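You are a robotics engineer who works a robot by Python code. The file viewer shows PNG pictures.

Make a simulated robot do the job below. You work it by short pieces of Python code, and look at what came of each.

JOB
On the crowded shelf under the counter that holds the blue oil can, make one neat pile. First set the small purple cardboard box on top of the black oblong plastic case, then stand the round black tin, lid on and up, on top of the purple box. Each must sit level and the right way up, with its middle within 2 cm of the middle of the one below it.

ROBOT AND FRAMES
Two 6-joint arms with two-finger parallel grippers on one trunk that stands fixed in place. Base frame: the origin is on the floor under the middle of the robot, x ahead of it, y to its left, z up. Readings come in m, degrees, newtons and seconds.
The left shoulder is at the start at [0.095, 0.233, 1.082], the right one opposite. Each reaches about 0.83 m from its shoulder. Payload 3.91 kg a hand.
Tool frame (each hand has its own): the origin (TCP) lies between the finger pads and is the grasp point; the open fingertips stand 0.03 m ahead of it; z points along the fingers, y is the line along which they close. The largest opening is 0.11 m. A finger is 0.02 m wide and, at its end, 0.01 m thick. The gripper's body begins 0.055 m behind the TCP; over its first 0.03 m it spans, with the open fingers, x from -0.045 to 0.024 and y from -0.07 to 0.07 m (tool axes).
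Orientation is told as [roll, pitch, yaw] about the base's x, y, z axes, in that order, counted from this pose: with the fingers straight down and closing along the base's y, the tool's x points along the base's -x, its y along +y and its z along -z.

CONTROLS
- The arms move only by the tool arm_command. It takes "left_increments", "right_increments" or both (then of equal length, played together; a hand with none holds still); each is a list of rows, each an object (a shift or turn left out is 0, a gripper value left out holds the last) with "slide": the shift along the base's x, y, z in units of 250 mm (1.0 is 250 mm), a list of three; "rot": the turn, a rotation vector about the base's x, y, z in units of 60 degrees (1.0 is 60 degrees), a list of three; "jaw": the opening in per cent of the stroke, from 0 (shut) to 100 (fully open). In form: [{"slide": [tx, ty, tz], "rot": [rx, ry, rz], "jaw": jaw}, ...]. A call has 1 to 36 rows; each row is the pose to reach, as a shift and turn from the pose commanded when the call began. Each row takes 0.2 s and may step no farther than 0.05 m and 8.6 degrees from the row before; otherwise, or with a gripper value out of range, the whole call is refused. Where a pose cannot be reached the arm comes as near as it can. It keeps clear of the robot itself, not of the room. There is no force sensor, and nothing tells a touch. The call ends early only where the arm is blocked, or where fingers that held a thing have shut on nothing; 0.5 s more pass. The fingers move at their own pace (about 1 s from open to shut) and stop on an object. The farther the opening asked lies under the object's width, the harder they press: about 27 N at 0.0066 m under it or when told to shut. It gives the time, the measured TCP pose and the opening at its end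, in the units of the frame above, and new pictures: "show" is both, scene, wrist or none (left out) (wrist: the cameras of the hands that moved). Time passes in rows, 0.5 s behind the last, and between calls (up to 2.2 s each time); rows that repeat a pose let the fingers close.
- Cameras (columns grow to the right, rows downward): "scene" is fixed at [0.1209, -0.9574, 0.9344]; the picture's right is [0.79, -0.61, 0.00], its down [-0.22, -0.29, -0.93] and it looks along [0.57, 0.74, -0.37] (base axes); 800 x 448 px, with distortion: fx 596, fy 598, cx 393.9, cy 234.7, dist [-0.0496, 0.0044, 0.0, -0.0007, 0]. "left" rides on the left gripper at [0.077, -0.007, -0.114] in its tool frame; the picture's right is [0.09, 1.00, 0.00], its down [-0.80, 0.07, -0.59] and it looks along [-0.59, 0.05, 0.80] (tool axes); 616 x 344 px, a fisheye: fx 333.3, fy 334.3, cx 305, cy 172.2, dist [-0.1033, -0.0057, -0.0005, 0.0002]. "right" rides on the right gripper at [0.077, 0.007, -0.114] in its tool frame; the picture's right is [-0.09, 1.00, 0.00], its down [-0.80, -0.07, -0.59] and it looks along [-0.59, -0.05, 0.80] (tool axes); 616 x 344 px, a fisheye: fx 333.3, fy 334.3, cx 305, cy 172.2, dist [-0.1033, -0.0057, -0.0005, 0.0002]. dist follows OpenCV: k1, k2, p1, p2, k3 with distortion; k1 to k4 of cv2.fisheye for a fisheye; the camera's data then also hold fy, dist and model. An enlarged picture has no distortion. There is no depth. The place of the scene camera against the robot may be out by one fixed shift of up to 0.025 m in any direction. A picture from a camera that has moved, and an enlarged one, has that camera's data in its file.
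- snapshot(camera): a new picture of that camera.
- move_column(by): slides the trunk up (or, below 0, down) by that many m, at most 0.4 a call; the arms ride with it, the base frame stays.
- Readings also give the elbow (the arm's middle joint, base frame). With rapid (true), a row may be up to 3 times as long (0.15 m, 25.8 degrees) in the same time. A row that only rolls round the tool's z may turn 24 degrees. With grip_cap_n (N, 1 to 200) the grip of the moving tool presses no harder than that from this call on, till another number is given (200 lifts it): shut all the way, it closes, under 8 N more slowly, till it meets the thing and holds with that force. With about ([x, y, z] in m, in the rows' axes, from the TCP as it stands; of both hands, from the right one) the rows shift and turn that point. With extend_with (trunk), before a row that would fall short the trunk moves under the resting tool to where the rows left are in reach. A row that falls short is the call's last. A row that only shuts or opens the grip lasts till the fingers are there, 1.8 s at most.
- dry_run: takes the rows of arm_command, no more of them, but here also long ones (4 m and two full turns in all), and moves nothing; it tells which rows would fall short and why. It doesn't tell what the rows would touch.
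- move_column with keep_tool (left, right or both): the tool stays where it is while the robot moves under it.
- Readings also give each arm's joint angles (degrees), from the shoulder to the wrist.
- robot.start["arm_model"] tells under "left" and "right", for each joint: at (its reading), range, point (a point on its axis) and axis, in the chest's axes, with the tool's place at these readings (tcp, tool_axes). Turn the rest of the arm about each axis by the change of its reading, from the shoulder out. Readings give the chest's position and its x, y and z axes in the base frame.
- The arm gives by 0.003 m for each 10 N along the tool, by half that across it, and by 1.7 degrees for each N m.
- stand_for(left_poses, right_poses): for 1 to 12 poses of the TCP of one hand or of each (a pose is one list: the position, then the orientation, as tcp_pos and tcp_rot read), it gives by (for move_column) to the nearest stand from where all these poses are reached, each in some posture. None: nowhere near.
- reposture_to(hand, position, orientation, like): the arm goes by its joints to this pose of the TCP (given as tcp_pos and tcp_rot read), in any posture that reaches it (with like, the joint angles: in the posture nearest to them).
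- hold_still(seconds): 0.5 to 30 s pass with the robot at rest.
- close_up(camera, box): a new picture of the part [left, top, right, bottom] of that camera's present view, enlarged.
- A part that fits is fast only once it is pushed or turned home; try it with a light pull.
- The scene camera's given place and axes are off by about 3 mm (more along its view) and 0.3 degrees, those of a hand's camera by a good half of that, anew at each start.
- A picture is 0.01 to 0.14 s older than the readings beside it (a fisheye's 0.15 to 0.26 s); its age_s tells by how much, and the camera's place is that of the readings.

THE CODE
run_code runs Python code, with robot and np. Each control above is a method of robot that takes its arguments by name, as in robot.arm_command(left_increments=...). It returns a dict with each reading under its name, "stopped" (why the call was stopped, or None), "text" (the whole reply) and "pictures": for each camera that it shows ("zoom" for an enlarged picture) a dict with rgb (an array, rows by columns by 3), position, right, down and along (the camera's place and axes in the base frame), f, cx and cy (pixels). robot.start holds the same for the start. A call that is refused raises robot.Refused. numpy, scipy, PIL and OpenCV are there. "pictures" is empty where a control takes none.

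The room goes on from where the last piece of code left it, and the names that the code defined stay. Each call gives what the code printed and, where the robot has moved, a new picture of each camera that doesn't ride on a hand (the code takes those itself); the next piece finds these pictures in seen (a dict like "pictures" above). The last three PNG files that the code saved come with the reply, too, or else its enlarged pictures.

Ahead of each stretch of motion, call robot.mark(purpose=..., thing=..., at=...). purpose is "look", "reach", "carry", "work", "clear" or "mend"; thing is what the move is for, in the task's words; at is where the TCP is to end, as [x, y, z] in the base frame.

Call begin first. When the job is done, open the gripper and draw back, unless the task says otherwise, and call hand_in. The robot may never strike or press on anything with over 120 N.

Request:
begin()

```text
The code runs in /workdir/runs/start0.
time_s: 0.0
left_tcp_pos: [0.598, -0.0333, 0.8104]
left_tcp_rot: [0.1, 0.1, 0.0]
left_width: 0.1101
left_joint angles: [56.8, -18.6, 0.0, 61.4, -5.1, -115.7, 25.0]
left_elbow: [0.3493, 0.0836, 0.8957]
right_tcp_pos: [0.2795, -0.409, 0.7064]
right_tcp_rot: [0.1, 0.1, 0.0]
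right_width: 0.1101
right_joint angles: [-18.5, 56.4, 0.0, 128.4, 53.2, -94.5, 26.8]
right_elbow: [0.0102, -0.5229, 0.8879]
trunk travel left (down, up): [-0.569, 0.371]
chest position: [0.0023, -0.0028, 1.0742]
chest axes: [[1.0, -0.0002, -0.0032], [0.0002, 1.0, 0.0024], [0.0032, -0.0024, 1.0]]
at 0 s; pictures: scene
```

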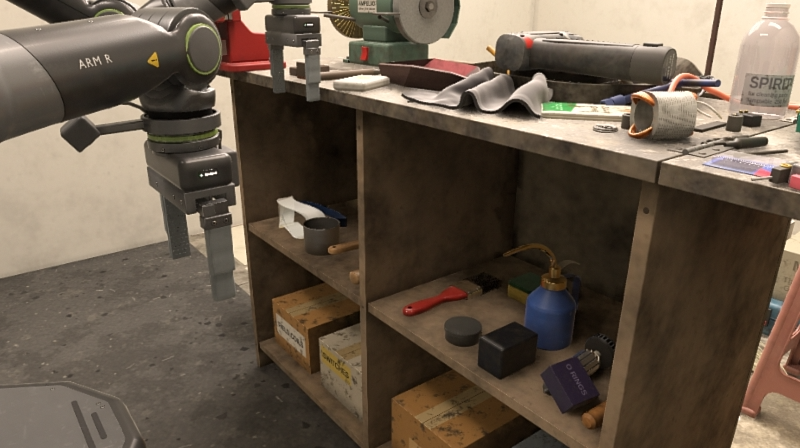

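```python
print(robot.start.keys())
print(robot.start['arm_model'])
print(robot.start['text'])
from PIL import Image
z=robot.close_up(camera='scene',box=[380,224,660,448])
print({k:v for k,v in z['pictures']['zoom'].items() if k!='rgb'}, z['pictures']['zoom']['rgb'].shape)
Z0=z['pictures']['zoom']
Image.fromarray(Z0['rgb']).save('z0.png')
for c in ['left','right']:
    s=robot.snapshot(camera=c)['pictures'][c]
    Image.fromarray(s['rgb']).save(c+'.png')
    print({k:v for k,v in s.items() if k!='rgb'})
```

```text
dict_keys(['stopped', 'text', 'time_s', 'left_tcp_pos', 'left_tcp_rot', 'left_width', 'left_joint angles', 'left_elbow', 'right_tcp_pos', 'right_tcp_rot', 'right_width', 'right_joint angles', 'right_elbow', 'trunk travel left (down, up)', 'chest position', 'chest axes', 'pictures', 'arm_model'])
{'left': {'at': [56.84, -18.56, 0.0, 61.42, -5.08, -115.66, 24.96], 'range': [[-66.0, 170.0], [-23.0, 147.0], [0.0, 0.0], [2.0, 144.0], [-164.0, 164.0], [-115.0, 115.0], [-172.0, 172.0]], 'point': [[0.0765, 0.1676, 0.0], [0.091, 0.2357, 0.0075], [0.165, 0.1922, -0.053], [0.3486, 0.0867, -0.1778], [0.4314, 0.0463, -0.155], [0.5922, -0.0282, -0.0685], [0.5925, -0.0284, -0.1235]], 'axis': [[0.0008, -0.9695, -0.2451], [0.5443, -0.2052, 0.8134], [0.0, 0.0, 0.0], [-0.4548, -0.8869, 0.0807], [-0.8152, 0.3781, -0.4387], [-0.4213, -0.9069, 0.0011], [-0.0053, 0.0037, 1.0]], 'slides': [False, False, False, False, False, False, False], 'tcp': [0.5932, -0.0289, -0.2585], 'tool_axes': [[-1.0, -0.0007, -0.0053], [-0.0007, 1.0, -0.0037], [0.0053, -0.0037, -1.0]]}, 'right': {'at': [-18.49, 56.38, 0.0, 128.39, 53.2, -94.52, 26.78], 'range': [[-66.0, 170.0], [-23.0, 147.0], [0.0, 0.0], [2.0, 144.0], [-164.0, 164.0], [-115.0, 115.0], [-172.0, 172.0]], 'point': [[0.0765, -0.1624, 0.0008],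 [0.071, -0.2322, 0.0018], [0.0465, -0.3187, -0.0523], [0.0082, -0.5223, -0.1846], [0.0989, -0.4945, -0.1889], [0.2742, -0.4058, -0.1728], [0.2745, -0.406, -0.2278]], 'axis': [[-0.0008, -0.9683, 0.2497], [-0.9494, 0.0792, 0.304], [0.0, 0.0, 0.0], [0.2098, -0.5603, 0.8012], [0.8893, 0.4499, 0.0817], [0.451, -0.8925, 0.0053], [0.005, -0.0034, -1.0]], 'slides': [False, False, False, False, False, False, False], 'tcp': [0.2752, -0.4064, -0.3628], 'tool_axes': [[-1.0, -0.0005, -0.005], [-0.0005, 1.0, -0.0034], [0.005, -0.0034, -1.0]]}}
time_s: 0.0
left_tcp_pos: [0.598, -0.0333, 0.8104]
left_tcp_rot: [0.1, 0.1, 0.0]
left_width: 0.1101
left_joint angles: [56.8, -18.6, 0.0, 61.4, -5.1, -115.7, 25.0]
left_elbow: [0.3493, 0.0836, 0.8957]
right_tcp_pos: [0.2795, -0.409, 0.7064]
right_tcp_rot: [0.1, 0.1, 0.0]
right_width: 0.1101
right_joint angles: [-18.5, 56.4, 0.0, 128.4, 53.2, -94.5, 26.8]
right_elbow: [0.0102, -0.5229, 0.8879]
trunk travel left (down, up): [-0.569, 0.371]
chest position: [0.0023, -0.0028, 1.0742]
chest axes: [[1.0, -0.0002, -0.0032], [0.0002, 1.0, 0.0024], [0.0032, -0.0024, 1.0]]
{'position': array([ 0.1209, -0.9574,  0.9344]), 'right': array([ 0.7946, -0.6071,  0.    ]), 'down': array([-0.222 , -0.2906, -0.9307]), 'along': array([ 0.5651,  0.7396, -0.3657]), 'f': 1176.3, 'cx': 146.5, 'cy': 21.1, 'age_s': 0.086} (448, 800, 3)
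{'position': array([ 0.5218, -0.0388,  0.9251]), 'right': array([-0.0886,  0.9961,  0.0013]), 'down': array([0.8016, 0.0705, 0.5937]), 'along': array([ 0.5913,  0.0537, -0.8047]), 'f': 333.3, 'cx': 305.0, 'cy': 172.2, 'fy': 334.3, 'dist': array([-0.1033, -0.0057, -0.0005,  0.0002]), 'model': 'fisheye', 'age_s': 0.234}
{'position': array([ 0.2026, -0.4026,  0.8199]), 'right': array([ 8.690e-02,  9.962e-01, -7.000e-04]), 'down': array([ 0.8018, -0.0696,  0.5935]), 'along': array([ 0.5912, -0.0522, -0.8049]), 'f': 333.3, 'cx': 305.0, 'cy': 172.2, 'fy': 334.3, 'dist': array([-0.1033, -0.0057, -0.0005,  0.0002]), 'model': 'fisheye', 'age_s': 0.214}
at 0 s; pictures: z0.png, left.png, right.png
```

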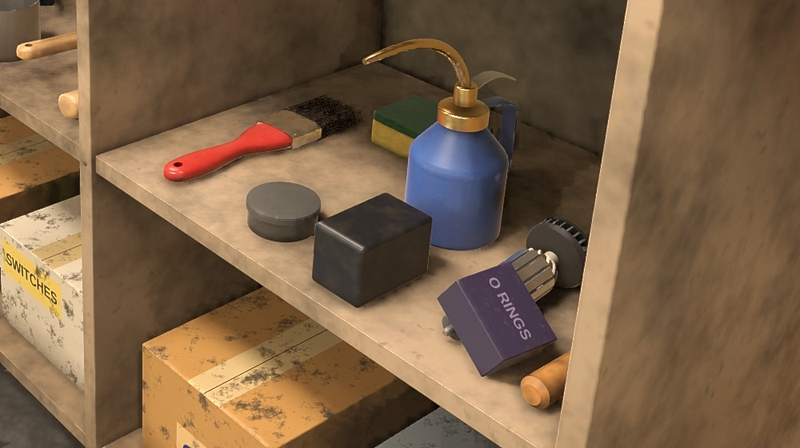

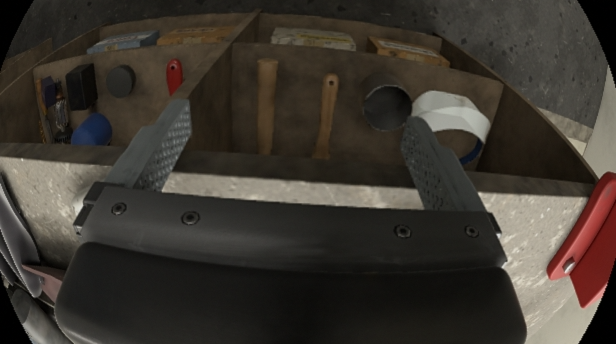

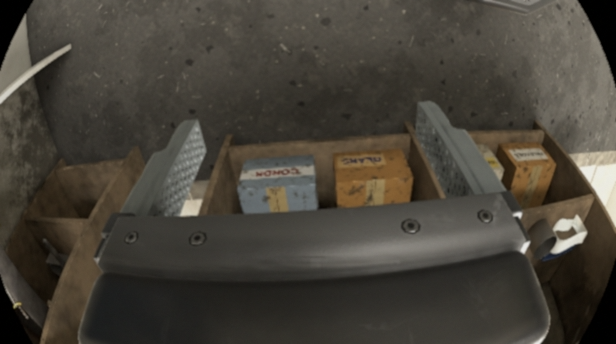

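```python
def zoom(cam,box,name):
    p=robot.close_up(camera=cam,box=box)['pictures']['zoom']
    Image.fromarray(p['rgb']).save(name+'.png')
    print(name,{k:v for k,v in p.items() if k!='rgb'},p['rgb'].shape)
    return p
Z1=zoom('scene',[510,330,650,430],'z1')
Z2=zoom('scene',[425,300,555,390],'z2')
ZL=zoom('left',[20,50,160,150],'zl')
```

```text
z1 {'position': array([ 0.1209, -0.9574,  0.9344]), 'right': array([ 0.7946, -0.6071,  0.    ]), 'down': array([-0.222 , -0.2906, -0.9307]), 'along': array([ 0.5651,  0.7396, -0.3657]), 'f': 2607.8, 'cx': -424.2, 'cy': -417.0, 'age_s': 0.086} (448, 800, 3)
z2 {'position': array([ 0.1209, -0.9574,  0.9344]), 'right': array([ 0.7946, -0.6071,  0.    ]), 'down': array([-0.222 , -0.2906, -0.9307]), 'along': array([ 0.5651,  0.7396, -0.3657]), 'f': 2941.8, 'cx': -77.6, 'cy': -321.8, 'age_s': 0.086} (448, 800, 3)
zl {'position': array([ 0.5218, -0.0388,  0.9251]), 'right': array([-0.0886,  0.9961,  0.0013]), 'down': array([0.8016, 0.0705, 0.5937]), 'along': array([ 0.5913,  0.0537, -0.8047]), 'f': 526.7, 'cx': 867.1, 'cy': 512.4, 'age_s': 0.234} (616, 616, 3)
at 0 s; pictures: z1.png, z2.png, zl.png
```

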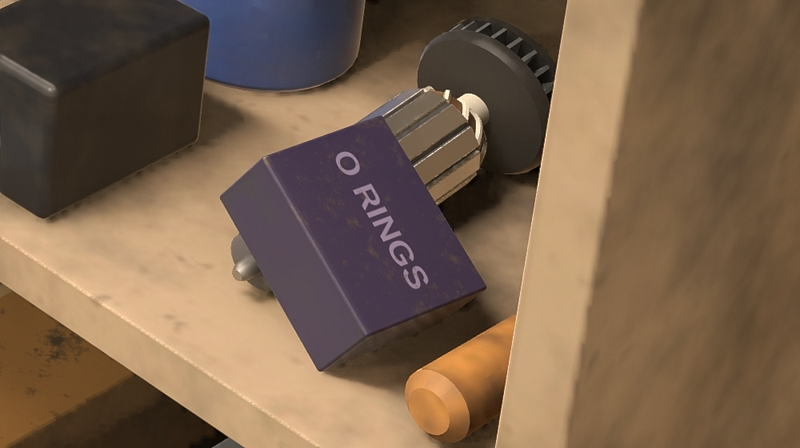

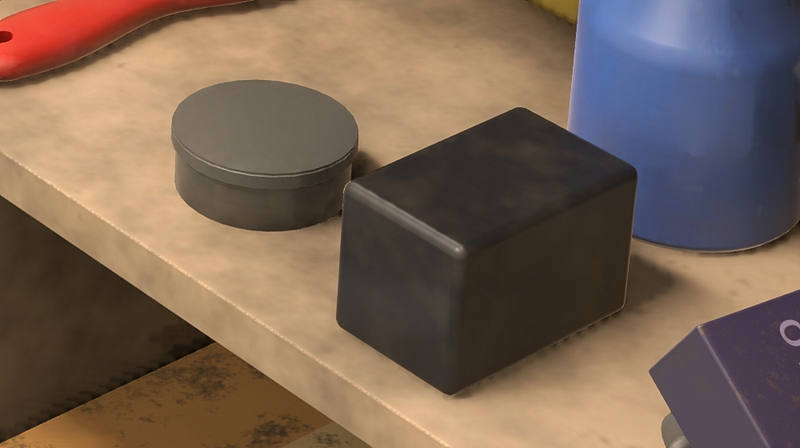

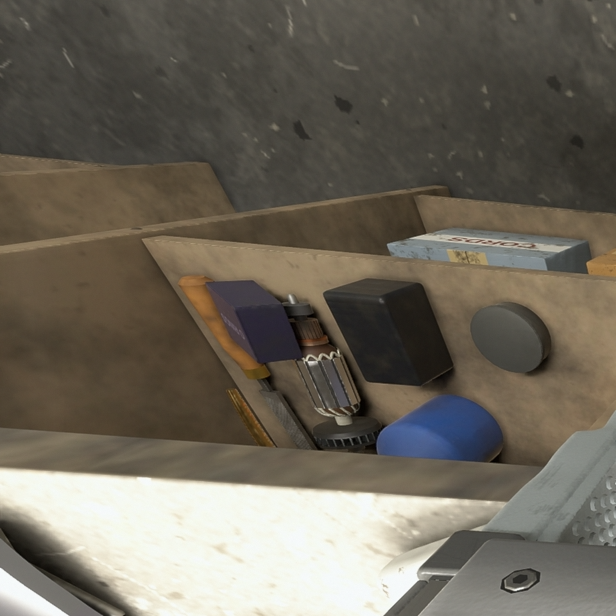

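```python
ZL1=zoom('left',[30,62,100,122],'zl1')
ZL2=zoom('left',[62,55,142,115],'zl2')
ZR=zoom('right',[170,110,460,230],'zr')
```

```text
zl1 {'position': array([ 0.5218, -0.0388,  0.9251]), 'right': array([-0.0886,  0.9961,  0.0013]), 'down': array([0.8016, 0.0705, 0.5937]), 'along': array([ 0.5913,  0.0537, -0.8047]), 'f': 912.5, 'cx': 1309.7, 'cy': 654.3, 'age_s': 0.234} (616, 616, 3)
zl2 {'position': array([ 0.5218, -0.0388,  0.9251]), 'right': array([-0.0886,  0.9961,  0.0013]), 'down': array([0.8016, 0.0705, 0.5937]), 'along': array([ 0.5913,  0.0537, -0.8047]), 'f': 1141.4, 'cx': 1252.7, 'cy': 720.3, 'age_s': 0.234} (616, 616, 3)
zr {'position': array([ 0.2026, -0.4026,  0.8199]), 'right': array([ 8.690e-02,  9.962e-01, -7.000e-04]), 'down': array([ 0.8018, -0.0696,  0.5935]), 'along': array([ 0.5912, -0.0522, -0.8049]), 'f': 634.2, 'cx': 282.3, 'cy': 312.8, 'age_s': 0.214} (616, 616, 3)
at 0 s; pictures: zl1.png, zl2.png, zr.png
```

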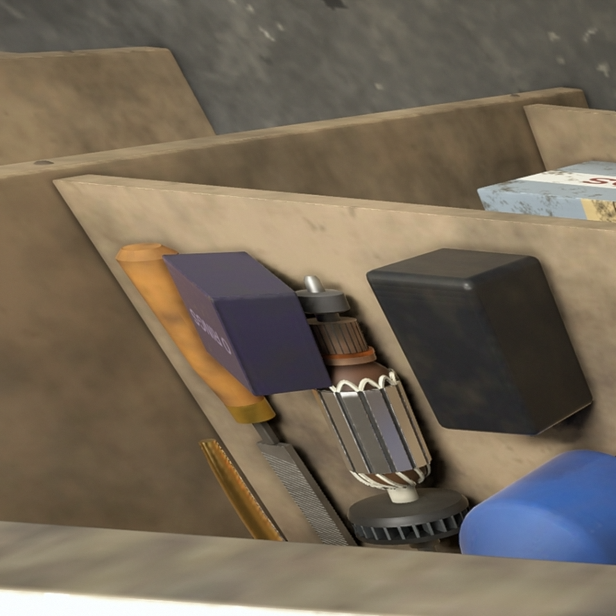

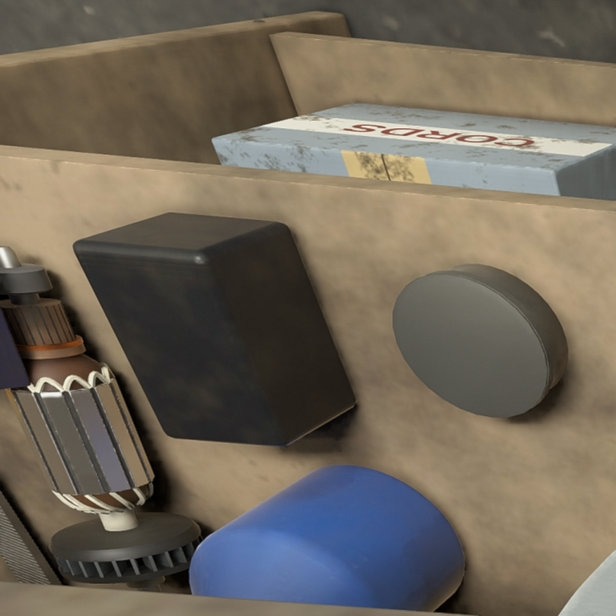

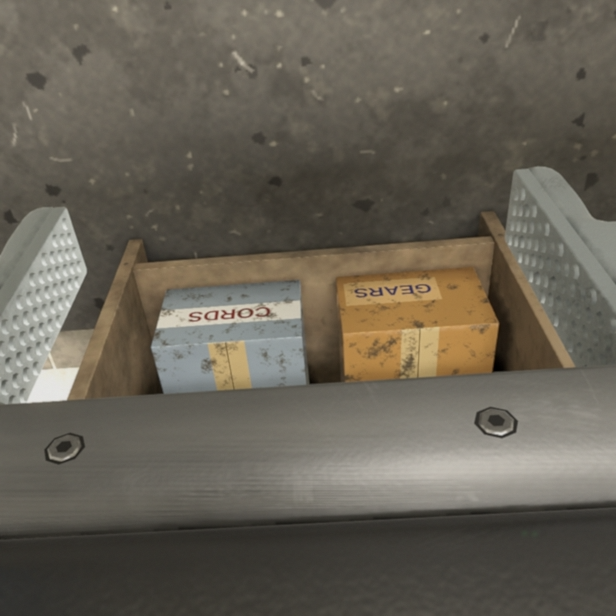

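```python
from scipy.optimize import least_squares
from scipy.spatial.transform import Rotation as Rot
import cv2
np.set_printoptions(precision=4,suppress=True)
def ray(p,uv):
    u,v=uv
    if 'dist' in p:
        K=np.array([[p['f'],0,p['cx']],[0,p['fy'],p['cy']],[0,0,1]])
        pt=np.array([[[u,v]]],float)
        if p.get('model')=='fisheye': x,y=cv2.fisheye.undistortPoints(pt,K,np.array(p['dist']))[0,0]
        else: x,y=cv2.undistortPoints(pt,K,np.array(p['dist']))[0,0]
    else:
        x=(u-p['cx'])/p['f'];y=(v-p['cy'])/p['f']
    d=p['along']+x*p['right']+y*p['down']
    return np.array(p['position'],float),d/np.linalg.norm(d)
def proj(p,P,shift=0):
    P=np.atleast_2d(P)-(p['position']+shift)
    c=np.stack([P@p['right'],P@p['down'],P@p['along']],1)
    if 'dist' in p:
        K=np.array([[p['f'],0,p['cx']],[0,p['fy'],p['cy']],[0,0,1]])
        if p.get('model')=='fisheye':
            return cv2.fisheye.projectPoints(c[None],np.zeros(3),np.zeros(3),K,np.array(p['dist']))[0][0]
        return cv2.projectPoints(c,np.zeros(3),np.zeros(3),K,np.array(p['dist']))[0][:,0]
    return np.stack([p['cx']+p['f']*c[:,0]/c[:,2],p['cy']+p['f']*c[:,1]/c[:,2]],1)
def tri(rays):
    A=np.zeros((3,3));b=np.zeros(3)
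    for o,d in rays:
        M=np.eye(3)-np.outer(d,d);A+=M;b+=M@o
    P=np.linalg.solve(A,b)
    return P,[np.linalg.norm(np.cross(P-o,d)) for o,d in rays]
def onz(p,uv,z,shift=0):
    o,d=ray(p,uv);o=o+shift;return o+d*(z-o[2])/d[2]
C={'c_tf+':(Z2,(347,183),ZL2,(203,258)),'c_tf-':(Z2,(462,252),ZL2,(74,243)),'c_tb-':(Z2,(637,168),ZL2,(168,436)),'c_tb+':(Z2,(522,106),ZL2,(285,446)),
'c_bf+':(Z2,(337,323),ZL2,(287,223)),'c_bf-':(Z2,(452,396),ZL2,(170,212)),
'p_tf+':(Z1,(265,157),ZL1,(214,299)),'p_tb+':(Z1,(383,116),ZL1,(256,395)),'p_tf-':(Z1,(367,335),ZL1,(163,256)),'p_bf+':(Z1,(220,197),ZL1,(295,293)),'p_bf-':(Z1,(320,371),ZL1,(246,252)),
'tin':(Z2,(265,126),ZL2,(471,345)),'shaft':(Z1,(238,273),ZL1,(312,279))}
for k,(a,ua,b,ub) in C.items():
    ra,rb=ray(a,ua),ray(b,ub)
    P,e=tri([ra,rb]); n=np.cross(ra[1],rb[1]);n/=np.linalg.norm(n);print(k,P,np.round(e,4),n,(ra[0]-rb[0])@n)
```

```text
c_tf+ [ 0.6778 -0.429   0.472 ] [0.0055 0.0055] [-0.766   0.3408 -0.545 ] -0.011025903292857527
c_tf- [ 0.6767 -0.4758  0.4718] [0.0059 0.0059] [-0.7521  0.3352 -0.5674] -0.01170097644547875
c_tb- [ 0.7532 -0.4763  0.4719] [0.0052 0.0052] [-0.699   0.3099 -0.6445] -0.010438215517017863
c_tb+ [ 0.754  -0.4297  0.4716] [0.0055 0.0055] [-0.7128  0.3167 -0.6258] -0.011015144044060836
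c_bf+ [ 0.6765 -0.4292  0.4237] [0.0057 0.0057] [-0.7882  0.3514 -0.5053] -0.01148703378573074
c_bf- [ 0.6766 -0.4761  0.4234] [0.006 0.006] [-0.7751  0.3459 -0.5287] -0.011918706355598961
p_tf+ [ 0.6927 -0.5474  0.4789] [0.0053 0.0053] [-0.7147  0.3172 -0.6233] -0.010646965187692824
p_tb+ [ 0.7402 -0.5554  0.4788] [0.0051 0.0051] [-0.6794  0.3009 -0.6693] -0.010278630938489988
p_tf- [ 0.6846 -0.5954  0.4468] [0.0048 0.0048] [-0.7248  0.3207 -0.6098] -0.009690143741909733
p_bf+ [ 0.6945 -0.5315  0.4554] [0.0049 0.0049] [-0.7323  0.3243 -0.5989] -0.009895989571148393
p_bf- [ 0.6871 -0.5794  0.4226] [0.0051 0.0051] [-0.7404  0.3284 -0.5866] -0.010268399313373082
tin [ 0.7144 -0.3561  0.4445] [0.0062 0.0062] [-0.7759  0.3469 -0.527 ] -0.012465011823559677
shaft [ 0.6941 -0.5417  0.4332] [0.0047 0.0047] [-0.7414  0.328  -0.5854] -0.009465478227515834
at 0 s; pictures: none, as the robot has not moved
```

```python
ZF1=zoom('scene',[140,210,260,310],'f1')
ZF2=zoom('scene',[255,45,345,110],'f2')
from PIL import ImageDraw
R0=np.array([[-1,0,0],[0,1,0],[0,0,-1.]])
def Rtool(rpy): return Rot.from_euler('xyz',rpy,degrees=True).as_matrix()@R0
def rpy_of(R): return Rot.from_matrix(R@R0.T).as_euler('xyz',degrees=True)
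def tips(pos,rpy,w):
    R=Rtool(rpy);out=[]
    for s in(-1,1):
        out.append([np.array(pos)+R@np.array([x,s*(w/2+t),0.03]) for x,t in[(-.01,0),(.01,0),(.01,.01),(-.01,.01)]])
    return np.array(out)
st=robot.start
for Z,h,n in[(ZF1,'right','f1'),(ZF2,'left','f2')]:
    im=Image.fromarray(Z['rgb']);d=ImageDraw.Draw(im)
    for t in tips(st[h+'_tcp_pos'],st[h+'_tcp_rot'],0.11):
        q=proj(Z,t);print(q);d.polygon([tuple(a) for a in q],outline='red')
    im.save(n+'.png')
```

```text
f1 {'position': array([ 0.1209, -0.9574,  0.9344]), 'right': array([ 0.7946, -0.6071,  0.    ]), 'down': array([-0.222 , -0.2906, -0.9307]), 'along': array([ 0.5651,  0.7396, -0.3657]), 'f': 2655.0, 'cx': 1269.3, 'cy': 110.5, 'age_s': 0.086} (448, 800, 3)
f2 {'position': array([ 0.1209, -0.9574,  0.9344]), 'right': array([ 0.7946, -0.6071,  0.    ]), 'down': array([-0.222 , -0.2906, -0.9307]), 'along': array([ 0.5651,  0.7396, -0.3657]), 'f': 4054.2, 'cx': 1042.4, 'cy': 1295.5, 'age_s': 0.086} (448, 800, 3)
[[476.302  394.918 ]
 [382.1228 422.3808]
 [399.9669 441.1593]
 [495.049  412.9373]]
[[298.8428 224.3463]
 [213.7059 245.1448]
 [200.5436 231.2933]
 [284.934  210.9774]]
[[457.1856 391.5282]
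 [383.4126 399.4616]
 [404.0708 404.9298]
 [478.1658 396.8718]]
[[245.7882 337.6863]
 [175.4668 344.4189]
 [158.1565 339.8369]
 [228.1733 333.1998]]
at 0 s; pictures: f1.png, f2.png
```

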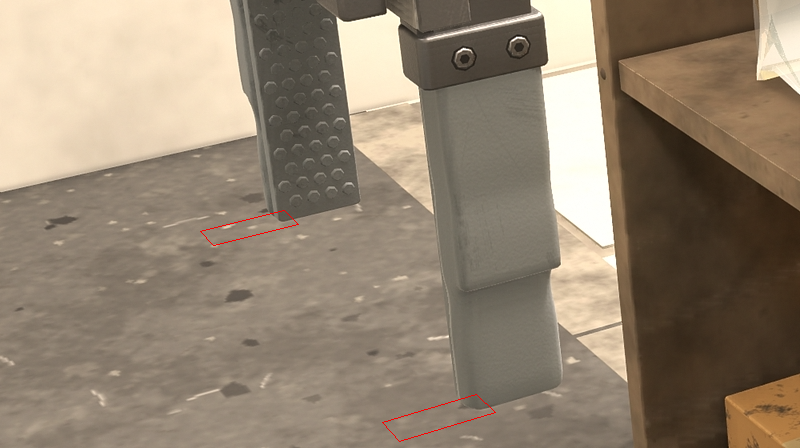

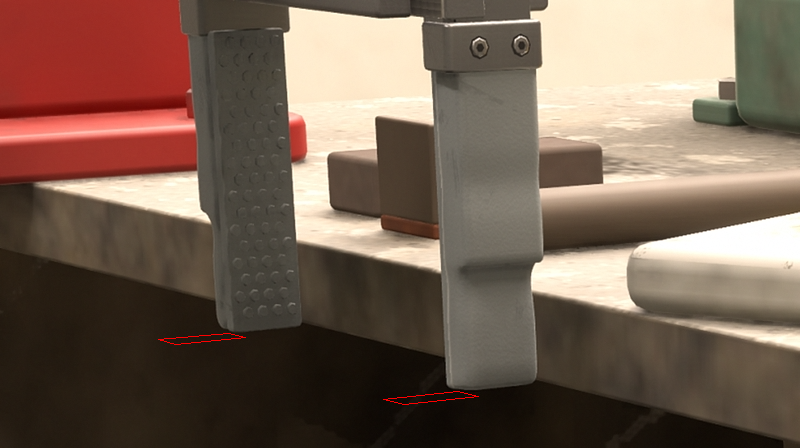

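```python
tr=tips(st['right_tcp_pos'],st['right_tcp_rot'],0.11);tl=tips(st['left_tcp_pos'],st['left_tcp_rot'],0.11)
FO=[(ZF1,tr[1][0],(361,202)),(ZF1,tr[1][1],(279,221)),(ZF1,tr[0][2],(469,409)),(ZF1,tr[0][3],(564,384)),
(ZF2,tl[1][0],(302,325)),(ZF2,tl[1][1],(231,332)),(ZF2,tl[0][2],(461,390)),(ZF2,tl[0][3],(537,382))]
def adj(p,x):
    q=dict(p);R=Rot.from_rotvec(x[3:6]).as_matrix()
    q['position']=p['position']+x[:3]
    for k in('right','down','along'):q[k]=R@p[k]
    return q
def res(x):
    r=[]
    for Z,P,uv in FO: r+=list((proj(adj(Z,x[:6]),P)[0]-uv)/3)
    for k,(a,ua,b,ub) in C.items():
        ra,rb=ray(adj(a,x[:6]),ua),ray(adj(b,x[6:]),ub)
        n=np.cross(ra[1],rb[1]);n/=np.linalg.norm(n);r.append((ra[0]-rb[0])@n/0.001)
    r+=list(x[:3]/0.015)+list(x[3:6]/np.radians(0.2))+list(x[6:9]/0.0015)+list(x[9:]/np.radians(.12))
    return r
s=least_squares(res,np.zeros(12),x_scale=0.01);X=s.x;print(X[:3],np.degrees(X[3:6]),X[6:9],np.degrees(X[9:]),np.round(s.fun,1))
S=lambda p:adj(p,X[:6]);L=lambda p:adj(p,X[6:])
PT={}
for k,(a,ua,b,ub) in C.items():
    P,e=tri([ray(S(a),ua),ray(L(b),ub)]);PT[k]=P;print(k,P,np.round(e[0],4))
```

```text
[-0.0145 -0.0019 -0.0006] [-0.0675  0.0066  0.1259] [-0.0002  0.0001 -0.0002] [ 0.0492  0.0159 -0.0533] [ 0.  -0.4 -0.2 -0.   0.5  0.5 -0.5 -0.2 -0.3 -0.1  0.3 -0.3  0.5  0.2
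 -0.5  0.3  0.4 -0.7 -0.  -0.3  0.1 -0.6 -0.3 -0.4  0.6  0.7  0.2 -0.7
  1.2 -1.  -0.1 -0.  -0.3  0.   0.6 -0.1  0.1 -0.1  0.4  0.1 -0.4]
c_tf+ [ 0.6726 -0.4264  0.4687] 0.0002
c_tf- [ 0.6717 -0.4732  0.4684] 0.0003
c_tb- [ 0.7484 -0.4735  0.4688] 0.0
c_tb+ [ 0.7489 -0.4268  0.4687] 0.0001
c_bf+ [ 0.6713 -0.4269  0.42  ] 0.0001
c_bf- [ 0.6715 -0.4739  0.4195] 0.0003
p_tf+ [ 0.6881 -0.5451  0.4753] 0.0002
p_tb+ [ 0.7358 -0.553   0.4754] 0.0002
p_tf- [ 0.6802 -0.5937  0.4427] 0.0003
p_bf+ [ 0.6898 -0.5293  0.4517] 0.0003
p_bf- [ 0.6825 -0.5777  0.4184] 0.0001
tin [ 0.709  -0.3533  0.4414] 0.0003
shaft [ 0.6894 -0.5397  0.4293] 0.0006
at 0 s; pictures: none, as the robot has not moved
```

```python
sc=robot.snapshot(camera='scene')['pictures']['scene'];SC0=sc
print({k:v for k,v in sc.items() if k!='rgb'})
zs=0.418
for n,p,uv in [('shelf front left',S(Z0),(97,156)),('shelf front right',S(Z0),(530,448)),('back left',S(Z0),(372,63)),('shelf corner R',L(ZL1),(54,181)),('wall/shelf',L(ZL1),(200,415)),('front edge',L(ZL1),(616,238)),('front edge',L(ZL2),(616,211))]:
    print(n,onz(p,uv,zs))
def onx(p,uv,x):
    o,d=ray(p,uv);return o+d*(x-o[0])/d[0]
ZC=zoom('scene',[340,80,700,260],'zc')
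ZD=zoom('scene',[560,140,720,448],'zd')
ZE=zoom('left',[0,20,260,200],'ze')
```

```text
{'position': array([ 0.1209, -0.9574,  0.9344]), 'right': array([ 0.7946, -0.6071,  0.    ]), 'down': array([-0.222 , -0.2906, -0.9307]), 'along': array([ 0.5651,  0.7396, -0.3657]), 'f': 596.0, 'cx': 393.9, 'cy': 234.7, 'fy': 598.0, 'dist': array([-0.0496,  0.0044,  0.    , -0.0007,  0.    ]), 'model': 'radial', 'age_s': 0.086}
shelf front left [ 0.6562 -0.1612  0.418 ]
shelf front right [ 0.6504 -0.6391  0.418 ]
back left [ 1.0203 -0.1669  0.418 ]
shelf corner R [ 0.656  -0.6534  0.418 ]
wall/shelf [ 0.7781 -0.6575  0.418 ]
front edge [ 0.659  -0.3846  0.418 ]
front edge [ 0.6552 -0.2909  0.418 ]
zc {'position': array([ 0.1209, -0.9574,  0.9344]), 'right': array([ 0.7946, -0.6071,  0.    ]), 'down': array([-0.222 , -0.2906, -0.9307]), 'along': array([ 0.5651,  0.7396, -0.3657]), 'f': 1304.0, 'cx': 118.1, 'cy': 367.5, 'age_s': 0.086} (448, 800, 3)
zd {'position': array([ 0.1209, -0.9574,  0.9344]), 'right': array([ 0.7946, -0.6071,  0.    ]), 'down': array([-0.222 , -0.2906, -0.9307]), 'along': array([ 0.5651,  0.7396, -0.3657]), 'f': 851.9, 'cx': 179.7, 'cy': 137.2, 'age_s': 0.086} (448, 800, 3)
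ze {'position': array([ 0.5218, -0.0388,  0.9251]), 'right': array([-0.0886,  0.9961,  0.0013]), 'down': array([0.8016, 0.0705, 0.5937]), 'along': array([ 0.5913,  0.0537, -0.8047]), 'f': 267.8, 'cx': 574.2, 'cy': 574.2, 'age_s': 0.234} (616, 616, 3)
at 0 s; pictures: zc.png, zd.png, ze.png
```

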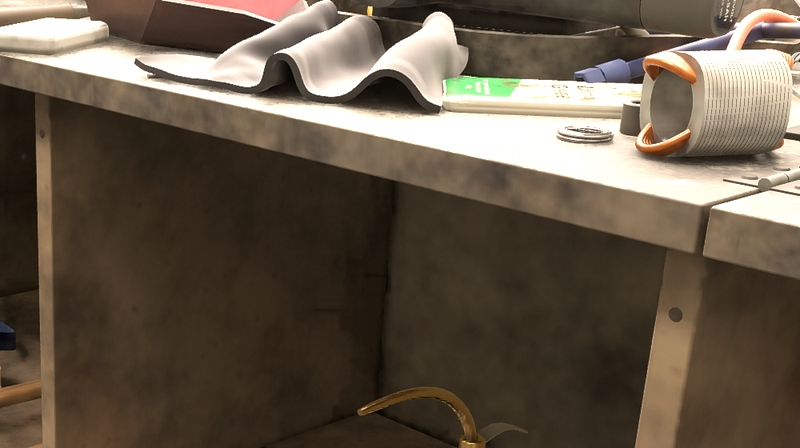

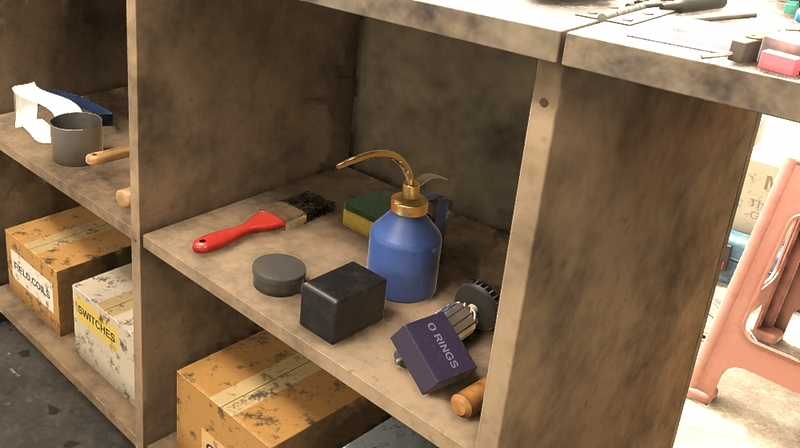

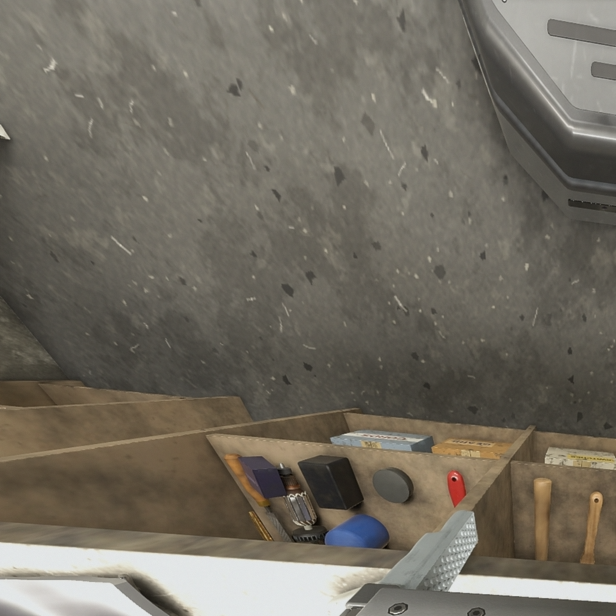

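```python
def xz(r1,r2):
    (o1,d1),(o2,d2)=r1,r2
    t=np.linalg.solve(np.array([[d1[0],-d2[0]],[d1[2],-d2[2]]]),(o2-o1)[[0,2]]);return o1+t[0]*d1,o2+t[1]*d2
print('top',xz(ray(S(ZC),(700,205)),ray(L(ZL),(0,468))), xz(ray(S(ZC),(0,60)),ray(L(ZE),(616,587))))
print('bot',xz(ray(S(ZC),(698,253)),ray(L(ZL),(0,428))), xz(ray(S(ZC),(0,83)),ray(L(ZE),(616,558))))
print('wall screw',tri([ray(S(ZC),(676,314)),]*1+[ (np.array([0.645,-0.667,0]),np.array([0,0,1.]))]))
print('file handle end',tri([ray(S(Z1),(428,410)),ray(L(ZL1),(142,247))]))
print('can',onz(S(Z2),(700,250),zs),onz(S(Z0),(456,249),zs),onz(L(ZL2),(465,560),zs),onz(L(ZL2),(345,466),zs))
print('armature fan',tri([ray(S(Z1),(478,108)),ray(L(ZL1),(403,499))]))
for uv in[(172,130),(265,80),(358,128),(265,174)]: print('tin',onz(S(Z2),uv,0.4414))
for uv in[(393,320),(440,272),(549,370),(503,418)]: print('tin',onz(L(ZL2),uv,0.4414))
for uv in[(135,241),(143,241),(481,212),(493,211)]: print('floor',onz(ZR,uv,0))
for uv in[(667,250),(706,258),(645,448),(685,448)]: print('wall',onx(S(ZC),uv,0.645))
for uv in[(465,88),(364,61),(420,42)]:
    o,d=ray(S(Z0),uv);print('spout',[o+d*(y-o[1])/d[1] for y in(-0.44,-0.42,-0.40)])
ZA=zoom('scene',[0,0,300,310],'za')
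ZB=zoom('scene',[200,0,380,110],'zb')
```

```text
top (array([ 0.6205, -0.684 ,  0.7977]), array([ 0.6205, -0.2745,  0.7977])) (array([ 0.6263, -0.1327,  0.7929]), array([ 0.6263, -0.0026,  0.7929]))
bot (array([ 0.6206, -0.6866,  0.7776]), array([ 0.6206, -0.2991,  0.7776])) (array([ 0.6126, -0.1535,  0.7802]), array([ 0.6126, -0.0034,  0.7802]))
wall screw (array([ 0.6453, -0.6675,  0.74  ]), [np.float64(0.0005396778705780042), np.float64(0.000539677870577769)])
file handle end (array([ 0.6808, -0.6164,  0.4297]), [np.float64(0.00026390531392783), np.float64(0.00026390531392778973)])
can [ 0.7951 -0.4658  0.418 ] [ 0.7951 -0.4644  0.418 ] [ 0.8287 -0.4053  0.418 ] [ 0.782  -0.4457  0.418 ]
armature fan (array([ 0.8091, -0.5414,  0.4436]), [np.float64(0.00026979851410062754), np.float64(0.00026979851410094597)])
tin [ 0.6833 -0.3367  0.4414]
tin [ 0.7307 -0.3308  0.4414]
tin [ 0.733  -0.3727  0.4414]
tin [ 0.6886 -0.3753  0.4414]
tin [ 0.7007 -0.3822  0.4414]
tin [ 0.6791 -0.3562  0.4414]
tin [ 0.7168 -0.3232  0.4414]
tin [ 0.7406 -0.3493  0.4414]
floor [ 0.6542 -0.6618  0.    ]
floor [ 0.6552 -0.65    0.    ]
floor [ 0.6502 -0.1556 -0.    ]
floor [ 0.65   -0.1386  0.    ]
wall [ 0.645  -0.6591  0.7681]
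wall [ 0.645  -0.6776  0.7688]
wall [ 0.645  -0.664   0.6718]
wall [ 0.645  -0.6832  0.679 ]
spout [array([ 0.8172, -0.44  ,  0.5448]), array([ 0.8445, -0.42  ,  0.5299]), array([ 0.8719, -0.4   ,  0.5149])]
spout [array([ 0.6966, -0.44  ,  0.5996]), array([ 0.7194, -0.42  ,  0.5868]), array([ 0.7421, -0.4   ,  0.5739])]
spout [array([ 0.7568, -0.44  ,  0.5992]), array([ 0.7818, -0.42  ,  0.5863]), array([ 0.8069, -0.4   ,  0.5735])]
za {'position': array([ 0.1209, -0.9574,  0.9344]), 'right': array([ 0.7946, -0.6071,  0.    ]), 'down': array([-0.222 , -0.2906, -0.9307]), 'along': array([ 0.5651,  0.7396, -0.3657]), 'f': 841.0, 'cx': 612.1, 'cy': 339.7, 'age_s': 0.086} (448, 800, 3)
zb {'position': array([ 0.1209, -0.9574,  0.9344]), 'right': array([ 0.7946, -0.6071,  0.    ]), 'down': array([-0.222 , -0.2906, -0.9307]), 'along': array([ 0.5651,  0.7396, -0.3657]), 'f': 2376.2, 'cx': 818.9, 'cy': 944.3, 'age_s': 0.086} (448, 800, 3)
at 0 s; pictures: za.png, zb.png
```

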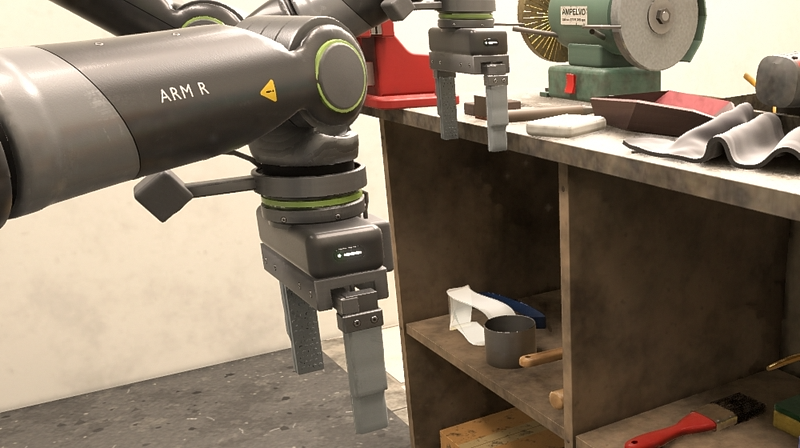

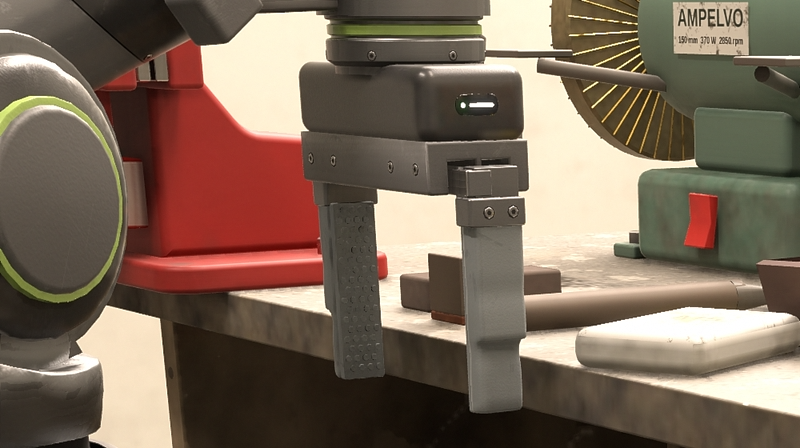

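```python
for n,uv,z in[('handle end',(142,247),.4297),('handle mid',(190,320),.4295),('ferrule',(256,415),.428),('blade',(325,545),.423),('h edge +y',(174,254),.43),('h edge -y',(117,258),.43),('h edge -y',(165,335),.43),('h edge -y',(205,385),.43),('core a',(320,395),.438),('core b',(400,380),.438)]:
    print(n,onz(L(ZL1),uv,z))
for uv in[(428,410),(470,380),(505,358)]: print(onz(S(Z1),uv,.4297))
# box fit: axes b(x),a(y),n(z)
BO=[(S(Z1),(-1,1,1),(265,157)),(S(Z1),(1,1,1),(383,116)),(S(Z1),(1,-1,1),(486,288)),(S(Z1),(-1,-1,1),(367,335)),(S(Z1),(-1,1,-1),(220,197)),(S(Z1),(-1,-1,-1),(320,371)),
(L(ZL1),(-1,-1,1),(163,256)),(L(ZL1),(-1,1,1),(214,299)),(L(ZL1),(1,1,1),(256,395)),(L(ZL1),(-1,-1,-1),(246,252)),(L(ZL1),(-1,1,-1),(295,293)),(L(ZL1),(1,1,-1),(333,386))]
def fitbox(BO,x0):
    def r(x):
        R=Rot.from_euler('xyz',x[3:6],degrees=True).as_matrix()
        return np.concatenate([proj(p,x[:3]+R@(np.array(s)*x[6:9]/2))[0]-uv for p,s,uv in BO])
    s=least_squares(r,x0,x_scale=[.01]*3+[5]*3+[.01]*3);print(s.x,np.round(s.fun,1));return s.x
BX=fitbox(BO,[.709,-.565,.447,33,0,-9,.048,.059,.029])
AM=st['arm_model'];CA=np.array(st['chest axes']).T;CP0=np.array(st['chest position'])
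def fk(h,q,dz=0):
    m=AM[h];R=np.eye(3);t=np.zeros(3);pts=[]
    for i in range(7):
        p=np.array(m['point'][i]);pts.append(R@p+t)
        if i==2: continue
        ax=np.array(m['axis'][i]);Ri=Rot.from_rotvec(ax/np.linalg.norm(ax)*np.radians(q[i]-m['at'][i])).as_matrix()
        t=R@(p-Ri@p)+t;R=R@Ri
    W=lambda p:CA@p+CP0+[0,0,dz]
    return W(R@np.array(m['tcp'])+t),CA@R@np.array(m['tool_axes']).T,[W(p) for p in pts]
def ik(h,P,R,dz,q0):
    idx=[0,1,3,4,5,6];rg=np.array(AM[h]['range'])[idx]
    def full(x):q=np.zeros(7);q[idx]=x;return q
    def r(x):
        p,Rq,_=fk(h,full(x),dz);return np.r_[p-P,0.2*Rot.from_matrix(Rq@R.T).as_rotvec()]
    s=least_squares(r,np.clip(np.array(q0)[idx],rg[:,0]+.01,rg[:,1]-.01),bounds=(rg[:,0],rg[:,1]))
    return full(s.x),np.linalg.norm(s.fun)
print(fk('right',st['right_joint angles'])[:2])
RB=Rot.from_euler('xyz',BX[3:6],degrees=True).as_matrix()
def Rp(p,yaw=0): return Rtool([0,-(90-p),yaw])
print(Rp(15))
q0=st['right_joint angles']
for dz in(-.25,-.3,-.35,-.4):
  print(dz)
  for n,P,R in[('pre',[.59,-.555,.48],RB@Rp(15)),('grasp',[.685,-.57,.458],RB@Rp(15)),('place',[.685,-.45,.50],Rp(15)),('tin',[.69,-.353,.445],Rp(35)),('tinpl',[.69,-.45,.53],Rp(35))]:
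    q,e=ik('right',np.array(P),R,dz,q0);print(n,np.round(q),round(e,4),fk('right',q,dz)[2][3])
```

```text
handle end [ 0.6811 -0.6167  0.4297]
handle mid [ 0.7173 -0.6158  0.4295]
ferrule [ 0.7703 -0.6139  0.428 ]
blade [ 0.8586 -0.627   0.423 ]
h edge +y [ 0.6831 -0.6024  0.43  ]
h edge -y [ 0.6876 -0.6325  0.43  ]
h edge -y [ 0.7266 -0.6334  0.43  ]
h edge -y [ 0.7536 -0.6293  0.43  ]
core a [ 0.7503 -0.5608  0.438 ]
core b [ 0.7378 -0.5131  0.438 ]
[ 0.6805 -0.6164  0.4297]
[ 0.7018 -0.6157  0.4297]
[ 0.7189 -0.6159  0.4297]
[ 0.7091 -0.5653  0.4469 33.9138  0.296  -8.9653  0.0487  0.0591  0.029 ] [-0.5  0.4 -0.8  0.4  0.3 -0.2  0.3  0.1  1.5 -0.6 -0.1 -0.5  0.3 -1.
 -1.4 -0.3  0.5  0.5 -0.2 -0.4  1.2  0.1  0.2 -0.1]
(array([ 0.2763, -0.4084,  0.7096]), array([[-1.    , -0.0002,  0.002 ],
       [-0.0001,  1.    , -0.0011],
       [-0.002 , -0.0011, -1.    ]]))
[[-0.2588  0.      0.9659]
 [ 0.      1.      0.    ]
 [-0.9659  0.     -0.2588]]
-0.25
pre [  5.  45.   0.  71. 113. -12. -36.] 0.0 [ 0.1292 -0.4797  0.5781]
grasp [ 29.  38.   0.  35. 133. -25. -68.] 0.0 [ 0.2595 -0.4387  0.5994]
place [ 19.  32.   0.  71.  47. -18. -16.] 0.0 [ 0.2131 -0.414   0.5528]
tin [ 24.  20.   0.  74.  20. -43.   0.] 0.0 [ 0.2444 -0.3471  0.5341]
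tinpl [ 27.  36.   0.  76.  36. -49.  -2.] 0.0 [ 0.2496 -0.4294  0.5845]
-0.3
pre [  4.  50.   0.  79.  84. -12.  -1.] 0.0 [ 0.1201 -0.5017  0.5503]
grasp [ 25.  42.   0.  49. 111. -20. -41.] 0.0 [ 0.2357 -0.4583  0.5512]
place [ 20.  35.   0.  79.  38. -25.  -4.] 0.0 [ 0.2135 -0.4309  0.5149]
tin [ 25.  23.   0.  81.  20. -51.   3.] 0.0 [ 0.2504 -0.3591  0.4923]
tinpl [ 29.  39.   0.  81.  37. -56.   1.] 0.0 [ 0.2571 -0.4434  0.5519]
-0.35
pre [  3.  56.   0.  86.  65. -14.  26.] 0.0 [ 0.1156 -0.5235  0.5283]
grasp [ 24.  45.   0.  59.  91. -20. -16.] 0.0 [ 0.2244 -0.4761  0.5126]
place [ 21.  39.   0.  85.  35. -32.   4.] 0.0 [ 0.2189 -0.4477  0.4812]
tin [ 27.  25.   0.  87.  21. -59.   6.] 0.0 [ 0.2617 -0.3713  0.455 ]
tinpl [ 32.  42.   0.  84.  39. -62.   4.] 0.0 [ 0.2679 -0.4557  0.523 ]
-0.4
pre [  4.  62.   0.  91.  55. -17.  42.] 0.0 [ 0.1143 -0.5438  0.5118]
grasp [ 24.  49.   0.  66.  77. -23.   3.] 0.0 [ 0.2199 -0.4924  0.4794]
place [ 24.  43.   0.  89.  35. -38.   9.] 0.0 [ 0.2281 -0.4636  0.4515]
tin [ 30.  28.   0.  91.  22. -66.   8.] 0.0 [ 0.2771 -0.3833  0.4221]
tinpl [ 36.  45.   0.  86.  40. -67.   6.] 0.0 [ 0.2811 -0.4654  0.4971]
at 0 s; pictures: none, as the robot has not moved
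```

```python
CMD={h:(np.array(st[h+'_tcp_pos']),Rtool(st[h+'_tcp_rot'])) for h in('left','right')}
def ease(n,a=0.3):
    t=(np.arange(200)+.5)/200;v=np.minimum(1,np.minimum(t,1-t)/a);c=np.r_[0,np.cumsum(v)];c/=c[-1]
    return np.interp(np.arange(1,n+1)/n,np.linspace(0,1,201),c)
def line(A,B,n,j0=None,j1=None):
    rv=Rot.from_matrix(B[1]@A[1].T).as_rotvec()
    return [(A[0]+s*(B[0]-A[0]),Rot.from_rotvec(rv*s).as_matrix()@A[1],None if j1 is None else j0+s*(j1-j0)) for s in ease(n)]
def rows(h,path):
    P0,Q0=CMD[h];out=[]
    for P,R,j in path:
        r={'slide':[float(v) for v in (P-P0)/.25],'rot':[float(v) for v in Rot.from_matrix(R@Q0.T).as_rotvec(degrees=True)/60]}
        if j is not None:r['jaw']=float(j/.11*100)
        out.append(r)
    return out
def go(right=None,left=None,**kw):
    global LAST
    a={}
    if right:a['right_increments']=rows('right',right)
    if left:a['left_increments']=rows('left',left)
    LAST=r=robot.arm_command(**a,**kw)
    for h,p in(('right',right),('left',left)):
        if p: CMD[h]=(p[-1][0],p[-1][1]) if not r['stopped'] else (np.array(r[h+'_tcp_pos']),Rtool(r[h+'_tcp_rot']))
    print(r['text']);print('cmd',CMD['right'][0],rpy_of(CMD['right'][1]));return r
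Rg=RB@Rp(15)
Pg=BX[:3]+RB@np.array([-.009,0,.006])-.03*Rg[:,2]
DZ=-0.38
P1=Pg-0.135*Rg[:,2];print(Pg,P1,rpy_of(Rg))
pr=line(CMD['right'],(P1-[0,0,DZ],Rg),16,.11,.07)
pl=line(CMD['left'],(np.array([.49,0.02,.8104]),CMD['left'][1]),16)
q=st['right_joint angles'];ql=st['left_joint angles']
for (P,R,_),(Pl,Rl,_) in zip(pr,pl):
    q,e=ik('right',P,R,0,q);ql,el=ik('left',Pl,Rl,0,ql);print(np.round(q),round(e,4),np.round(ql),round(el,4))
print(robot.dry_run(right_increments=rows('right',pr),left_increments=rows('left',pl))['text'])
```

```text
[ 0.6704 -0.567   0.4585] [ 0.5388 -0.5659  0.4881] [ 68.5002 -53.1543 -72.9567]
[-18.  56.   0. 127.  53. -94.  26.] 0.0 [  57.  -18.    0.   60.   -5. -115.   25.] 0.0
[-18.  59.   0. 127.  55. -90.  28.] 0.0 [  57.  -19.    0.   61.   -5. -115.   25.] 0.0016
[-19.  63.   0. 126.  57. -83.  30.] 0.0 [  56.  -19.    0.   62.   -6. -115.   24.] 0.0058
[-21.  69.   0. 125.  59. -73.  32.] 0.0 [  54.  -20.    0.   65.   -8. -115.   24.] 0.0115
[-23.  75.   0. 123.  62. -61.  35.] 0.0 [  51.  -21.    0.   68.  -10. -115.   22.] 0.0182
[-26.  80.   0. 121.  63. -49.  39.] 0.0 [  48.  -22.    0.   72.  -13. -115.   20.] 0.0246
[-27.  84.   0. 118.  62. -38.  42.] 0.0 [  46.  -23.    0.   76.  -16. -115.   18.] 0.0301
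[-28.  85.   0. 116.  61. -30.  46.] 0.0 [  44.  -23.    0.   79.  -16. -115.   17.] 0.0358
[-26.  85.   0. 113.  59. -23.  49.] 0.0 [  42.  -23.    0.   81.  -16. -115.   16.] 0.0417
[-24.  82.   0. 110.  56. -19.  52.] 0.0 [  40.  -23.    0.   84.  -16. -115.   15.] 0.0477
[-20.  79.   0. 106.  53. -15.  55.] 0.0 [  38.  -23.    0.   87.  -16. -115.   13.] 0.0536
[-17.  76.   0. 103.  49. -12.  57.] 0.0 [  36.  -23.    0.   90.  -16. -115.   12.] 0.0589
[-13.  73.   0. 100.  46. -10.  60.] 0.0 [  34.  -23.    0.   92.  -16. -115.   11.] 0.0629
[-11.  71.   0.  98.  42.  -9.  62.] 0.0 [  33.  -23.    0.   93.  -16. -115.   10.] 0.0658
[-9. 70.  0. 96. 40. -8. 64.] 0.0 [  33.  -23.    0.   94.  -16. -115.   10.] 0.0674
[-9. 69.  0. 96. 39. -7. 65.] 0.0 [  32.  -23.    0.   94.  -16. -115.   10.] 0.068
left hand would fall short: row 2, 3, 4, 5, 6, 7, 8, 9, 10, 11, 12, 13, 14, 15, 16 (row 2: joint 5 at its end (1 is at the shoulder); short by 0.004 m and 0.0 degrees; no clear posture reaches the last pose from here; with extend_with the robot looks for a place from which the rows are in reach)
at 0 s; pictures: scene
```

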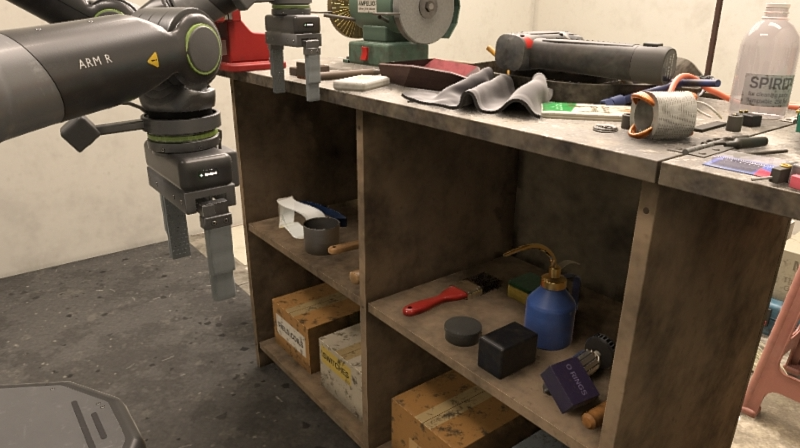

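```python
for tgt in([.49,0.04,.71],[.49,0.06,.72],[.49,0.02,.69]):
    pl=line(CMD['left'],(np.array(tgt),CMD['left'][1]),16)
    ql=st['left_joint angles'];o=[]
    for (Pl,Rl,_) in pl:
        ql,el=ik('left',Pl,Rl,0,ql);o.append((round(ql[1]),round(ql[5],1),round(float(el),4)))
    print(tgt,np.array(o).T)
    print(robot.dry_run(right_increments=rows('right',pr),left_increments=rows('left',pl))['text'])
```

```text
[0.49, 0.04, 0.71] [[ -18.      -19.      -19.      -19.      -20.      -21.      -22.
   -23.      -23.      -23.      -23.      -23.      -23.      -23.
   -23.      -23.    ]
 [-114.6    -115.     -115.     -115.     -115.     -115.     -115.
  -115.     -115.     -115.     -115.     -115.     -115.     -115.
  -115.     -115.    ]
 [   0.        0.        0.002     0.0045    0.0069    0.0087    0.0095
     0.0097    0.0092    0.0088    0.0086    0.0085    0.0084    0.0084
     0.0084    0.0084]]
left hand would fall short: row 3, 4, 5, 6, 7, 8, 9, 10, 11, 12, 13, 14, 15, 16 (row 3: joint 5 at its end (1 is at the shoulder); short by 0.008 m and 0.0 degrees; no clear posture reaches the last pose from here; it does with the tool turned by [-30.0, 0.0, 0.0] degrees about the base axes; with extend_with the robot looks for a place from which the rows are in reach)
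[0.49, 0.06, 0.72] [[ -18.      -19.      -19.      -19.      -20.      -21.      -21.
   -22.      -23.      -23.      -23.      -23.      -23.      -23.
   -23.      -23.    ]
 [-114.7    -115.     -115.     -115.     -115.     -115.     -115.
  -115.     -115.     -115.     -115.     -115.     -115.     -115.
  -115.     -115.    ]
 [   0.        0.0004    0.003     0.0063    0.0097    0.0124    0.0141
     0.015     0.0153    0.015     0.0143    0.0135    0.0126    0.0119
     0.0114    0.0112]]
left hand would fall short: row 3, 4, 5, 6, 7, 8, 9, 10, 11, 12, 13, 14, 15, 16 (row 3: joint 5 at its end (1 is at the shoulder); short by 0.009 m and 0.0 degrees; the last pose is in reach with the trunk moved by 0.3 m; with extend_with the robot looks for a place from which the rows are in reach)
[0.49, 0.02, 0.69] [[ -18.      -19.      -19.      -20.      -21.      -21.      -22.
   -23.      -23.      -23.      -23.      -23.      -23.      -23.
   -23.      -23.    ]
 [-114.6    -114.8    -115.     -115.     -115.     -115.     -115.
  -115.     -115.     -114.8    -114.3    -113.8    -113.4    -113.
  -112.7    -112.7   ]
 [   0.        0.        0.0005    0.0018    0.0028    0.0031    0.0025
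     0.0013    0.0027    0.0059    0.0088    0.0113    0.0131    0.0142
     0.0149    0.0151]]
left hand would fall short: row 4, 5, 6, 7, 8, 9, 10, 11, 12, 13, 14, 15, 16 (row 4: joint 5 at its end (1 is at the shoulder); short by 0.012 m and 0.0 degrees; no clear posture reaches the last pose from here; with extend_with the robot looks for a place from which the rows are in reach)
at 0 s; pictures: scene
```

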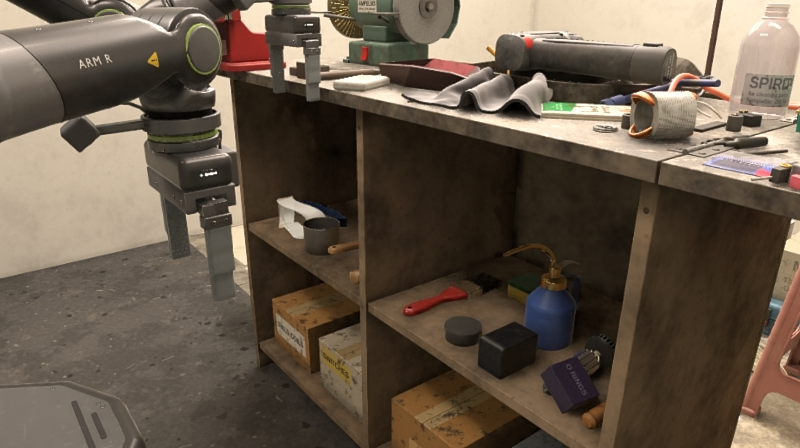

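```python
for tgt,rpy in(([.50,0.06,.75],[-5,-20,0]),):
    pl=line(CMD['left'],(np.array(tgt),Rtool(rpy)),16)
    ql=st['left_joint angles'];o=[]
    for (Pl,Rl,_) in pl:
        ql,el=ik('left',Pl,Rl,0,ql);o.append((round(ql[1]),round(ql[5],1),round(float(el),4)))
    print(tgt,np.array(o).T)
    print(robot.dry_run(right_increments=rows('right',pr),left_increments=rows('left',pl))['text'])
```

```text
[0.5, 0.06, 0.75] [[ -18.      -19.      -19.      -20.      -21.      -22.      -23.
   -23.      -23.      -23.      -23.      -23.      -23.      -23.
   -23.      -23.    ]
 [-114.6    -114.9    -115.     -115.     -115.     -115.     -114.5
  -113.8    -113.1    -112.1    -111.     -109.7    -108.6    -107.8
  -107.2    -107.    ]
 [   0.        0.        0.0011    0.0022    0.0022    0.0008    0.
     0.0023    0.0058    0.0088    0.0113    0.0132    0.0144    0.015
     0.0154    0.0155]]
left hand would fall short: row 3, 4, 5, 6, 7, 8, 9, 10, 11, 12, 13, 14, 15, 16 (row 3: joint 5 at its end (1 is at the shoulder); short by 0.008 m and 1.0 degrees; no clear posture reaches the last pose from here; it does with the tool turned by [-28.0, 0.0, -10.0] degrees about the base axes; with extend_with the robot looks for a place from which the rows are in reach)
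at 0 s; pictures: scene
```

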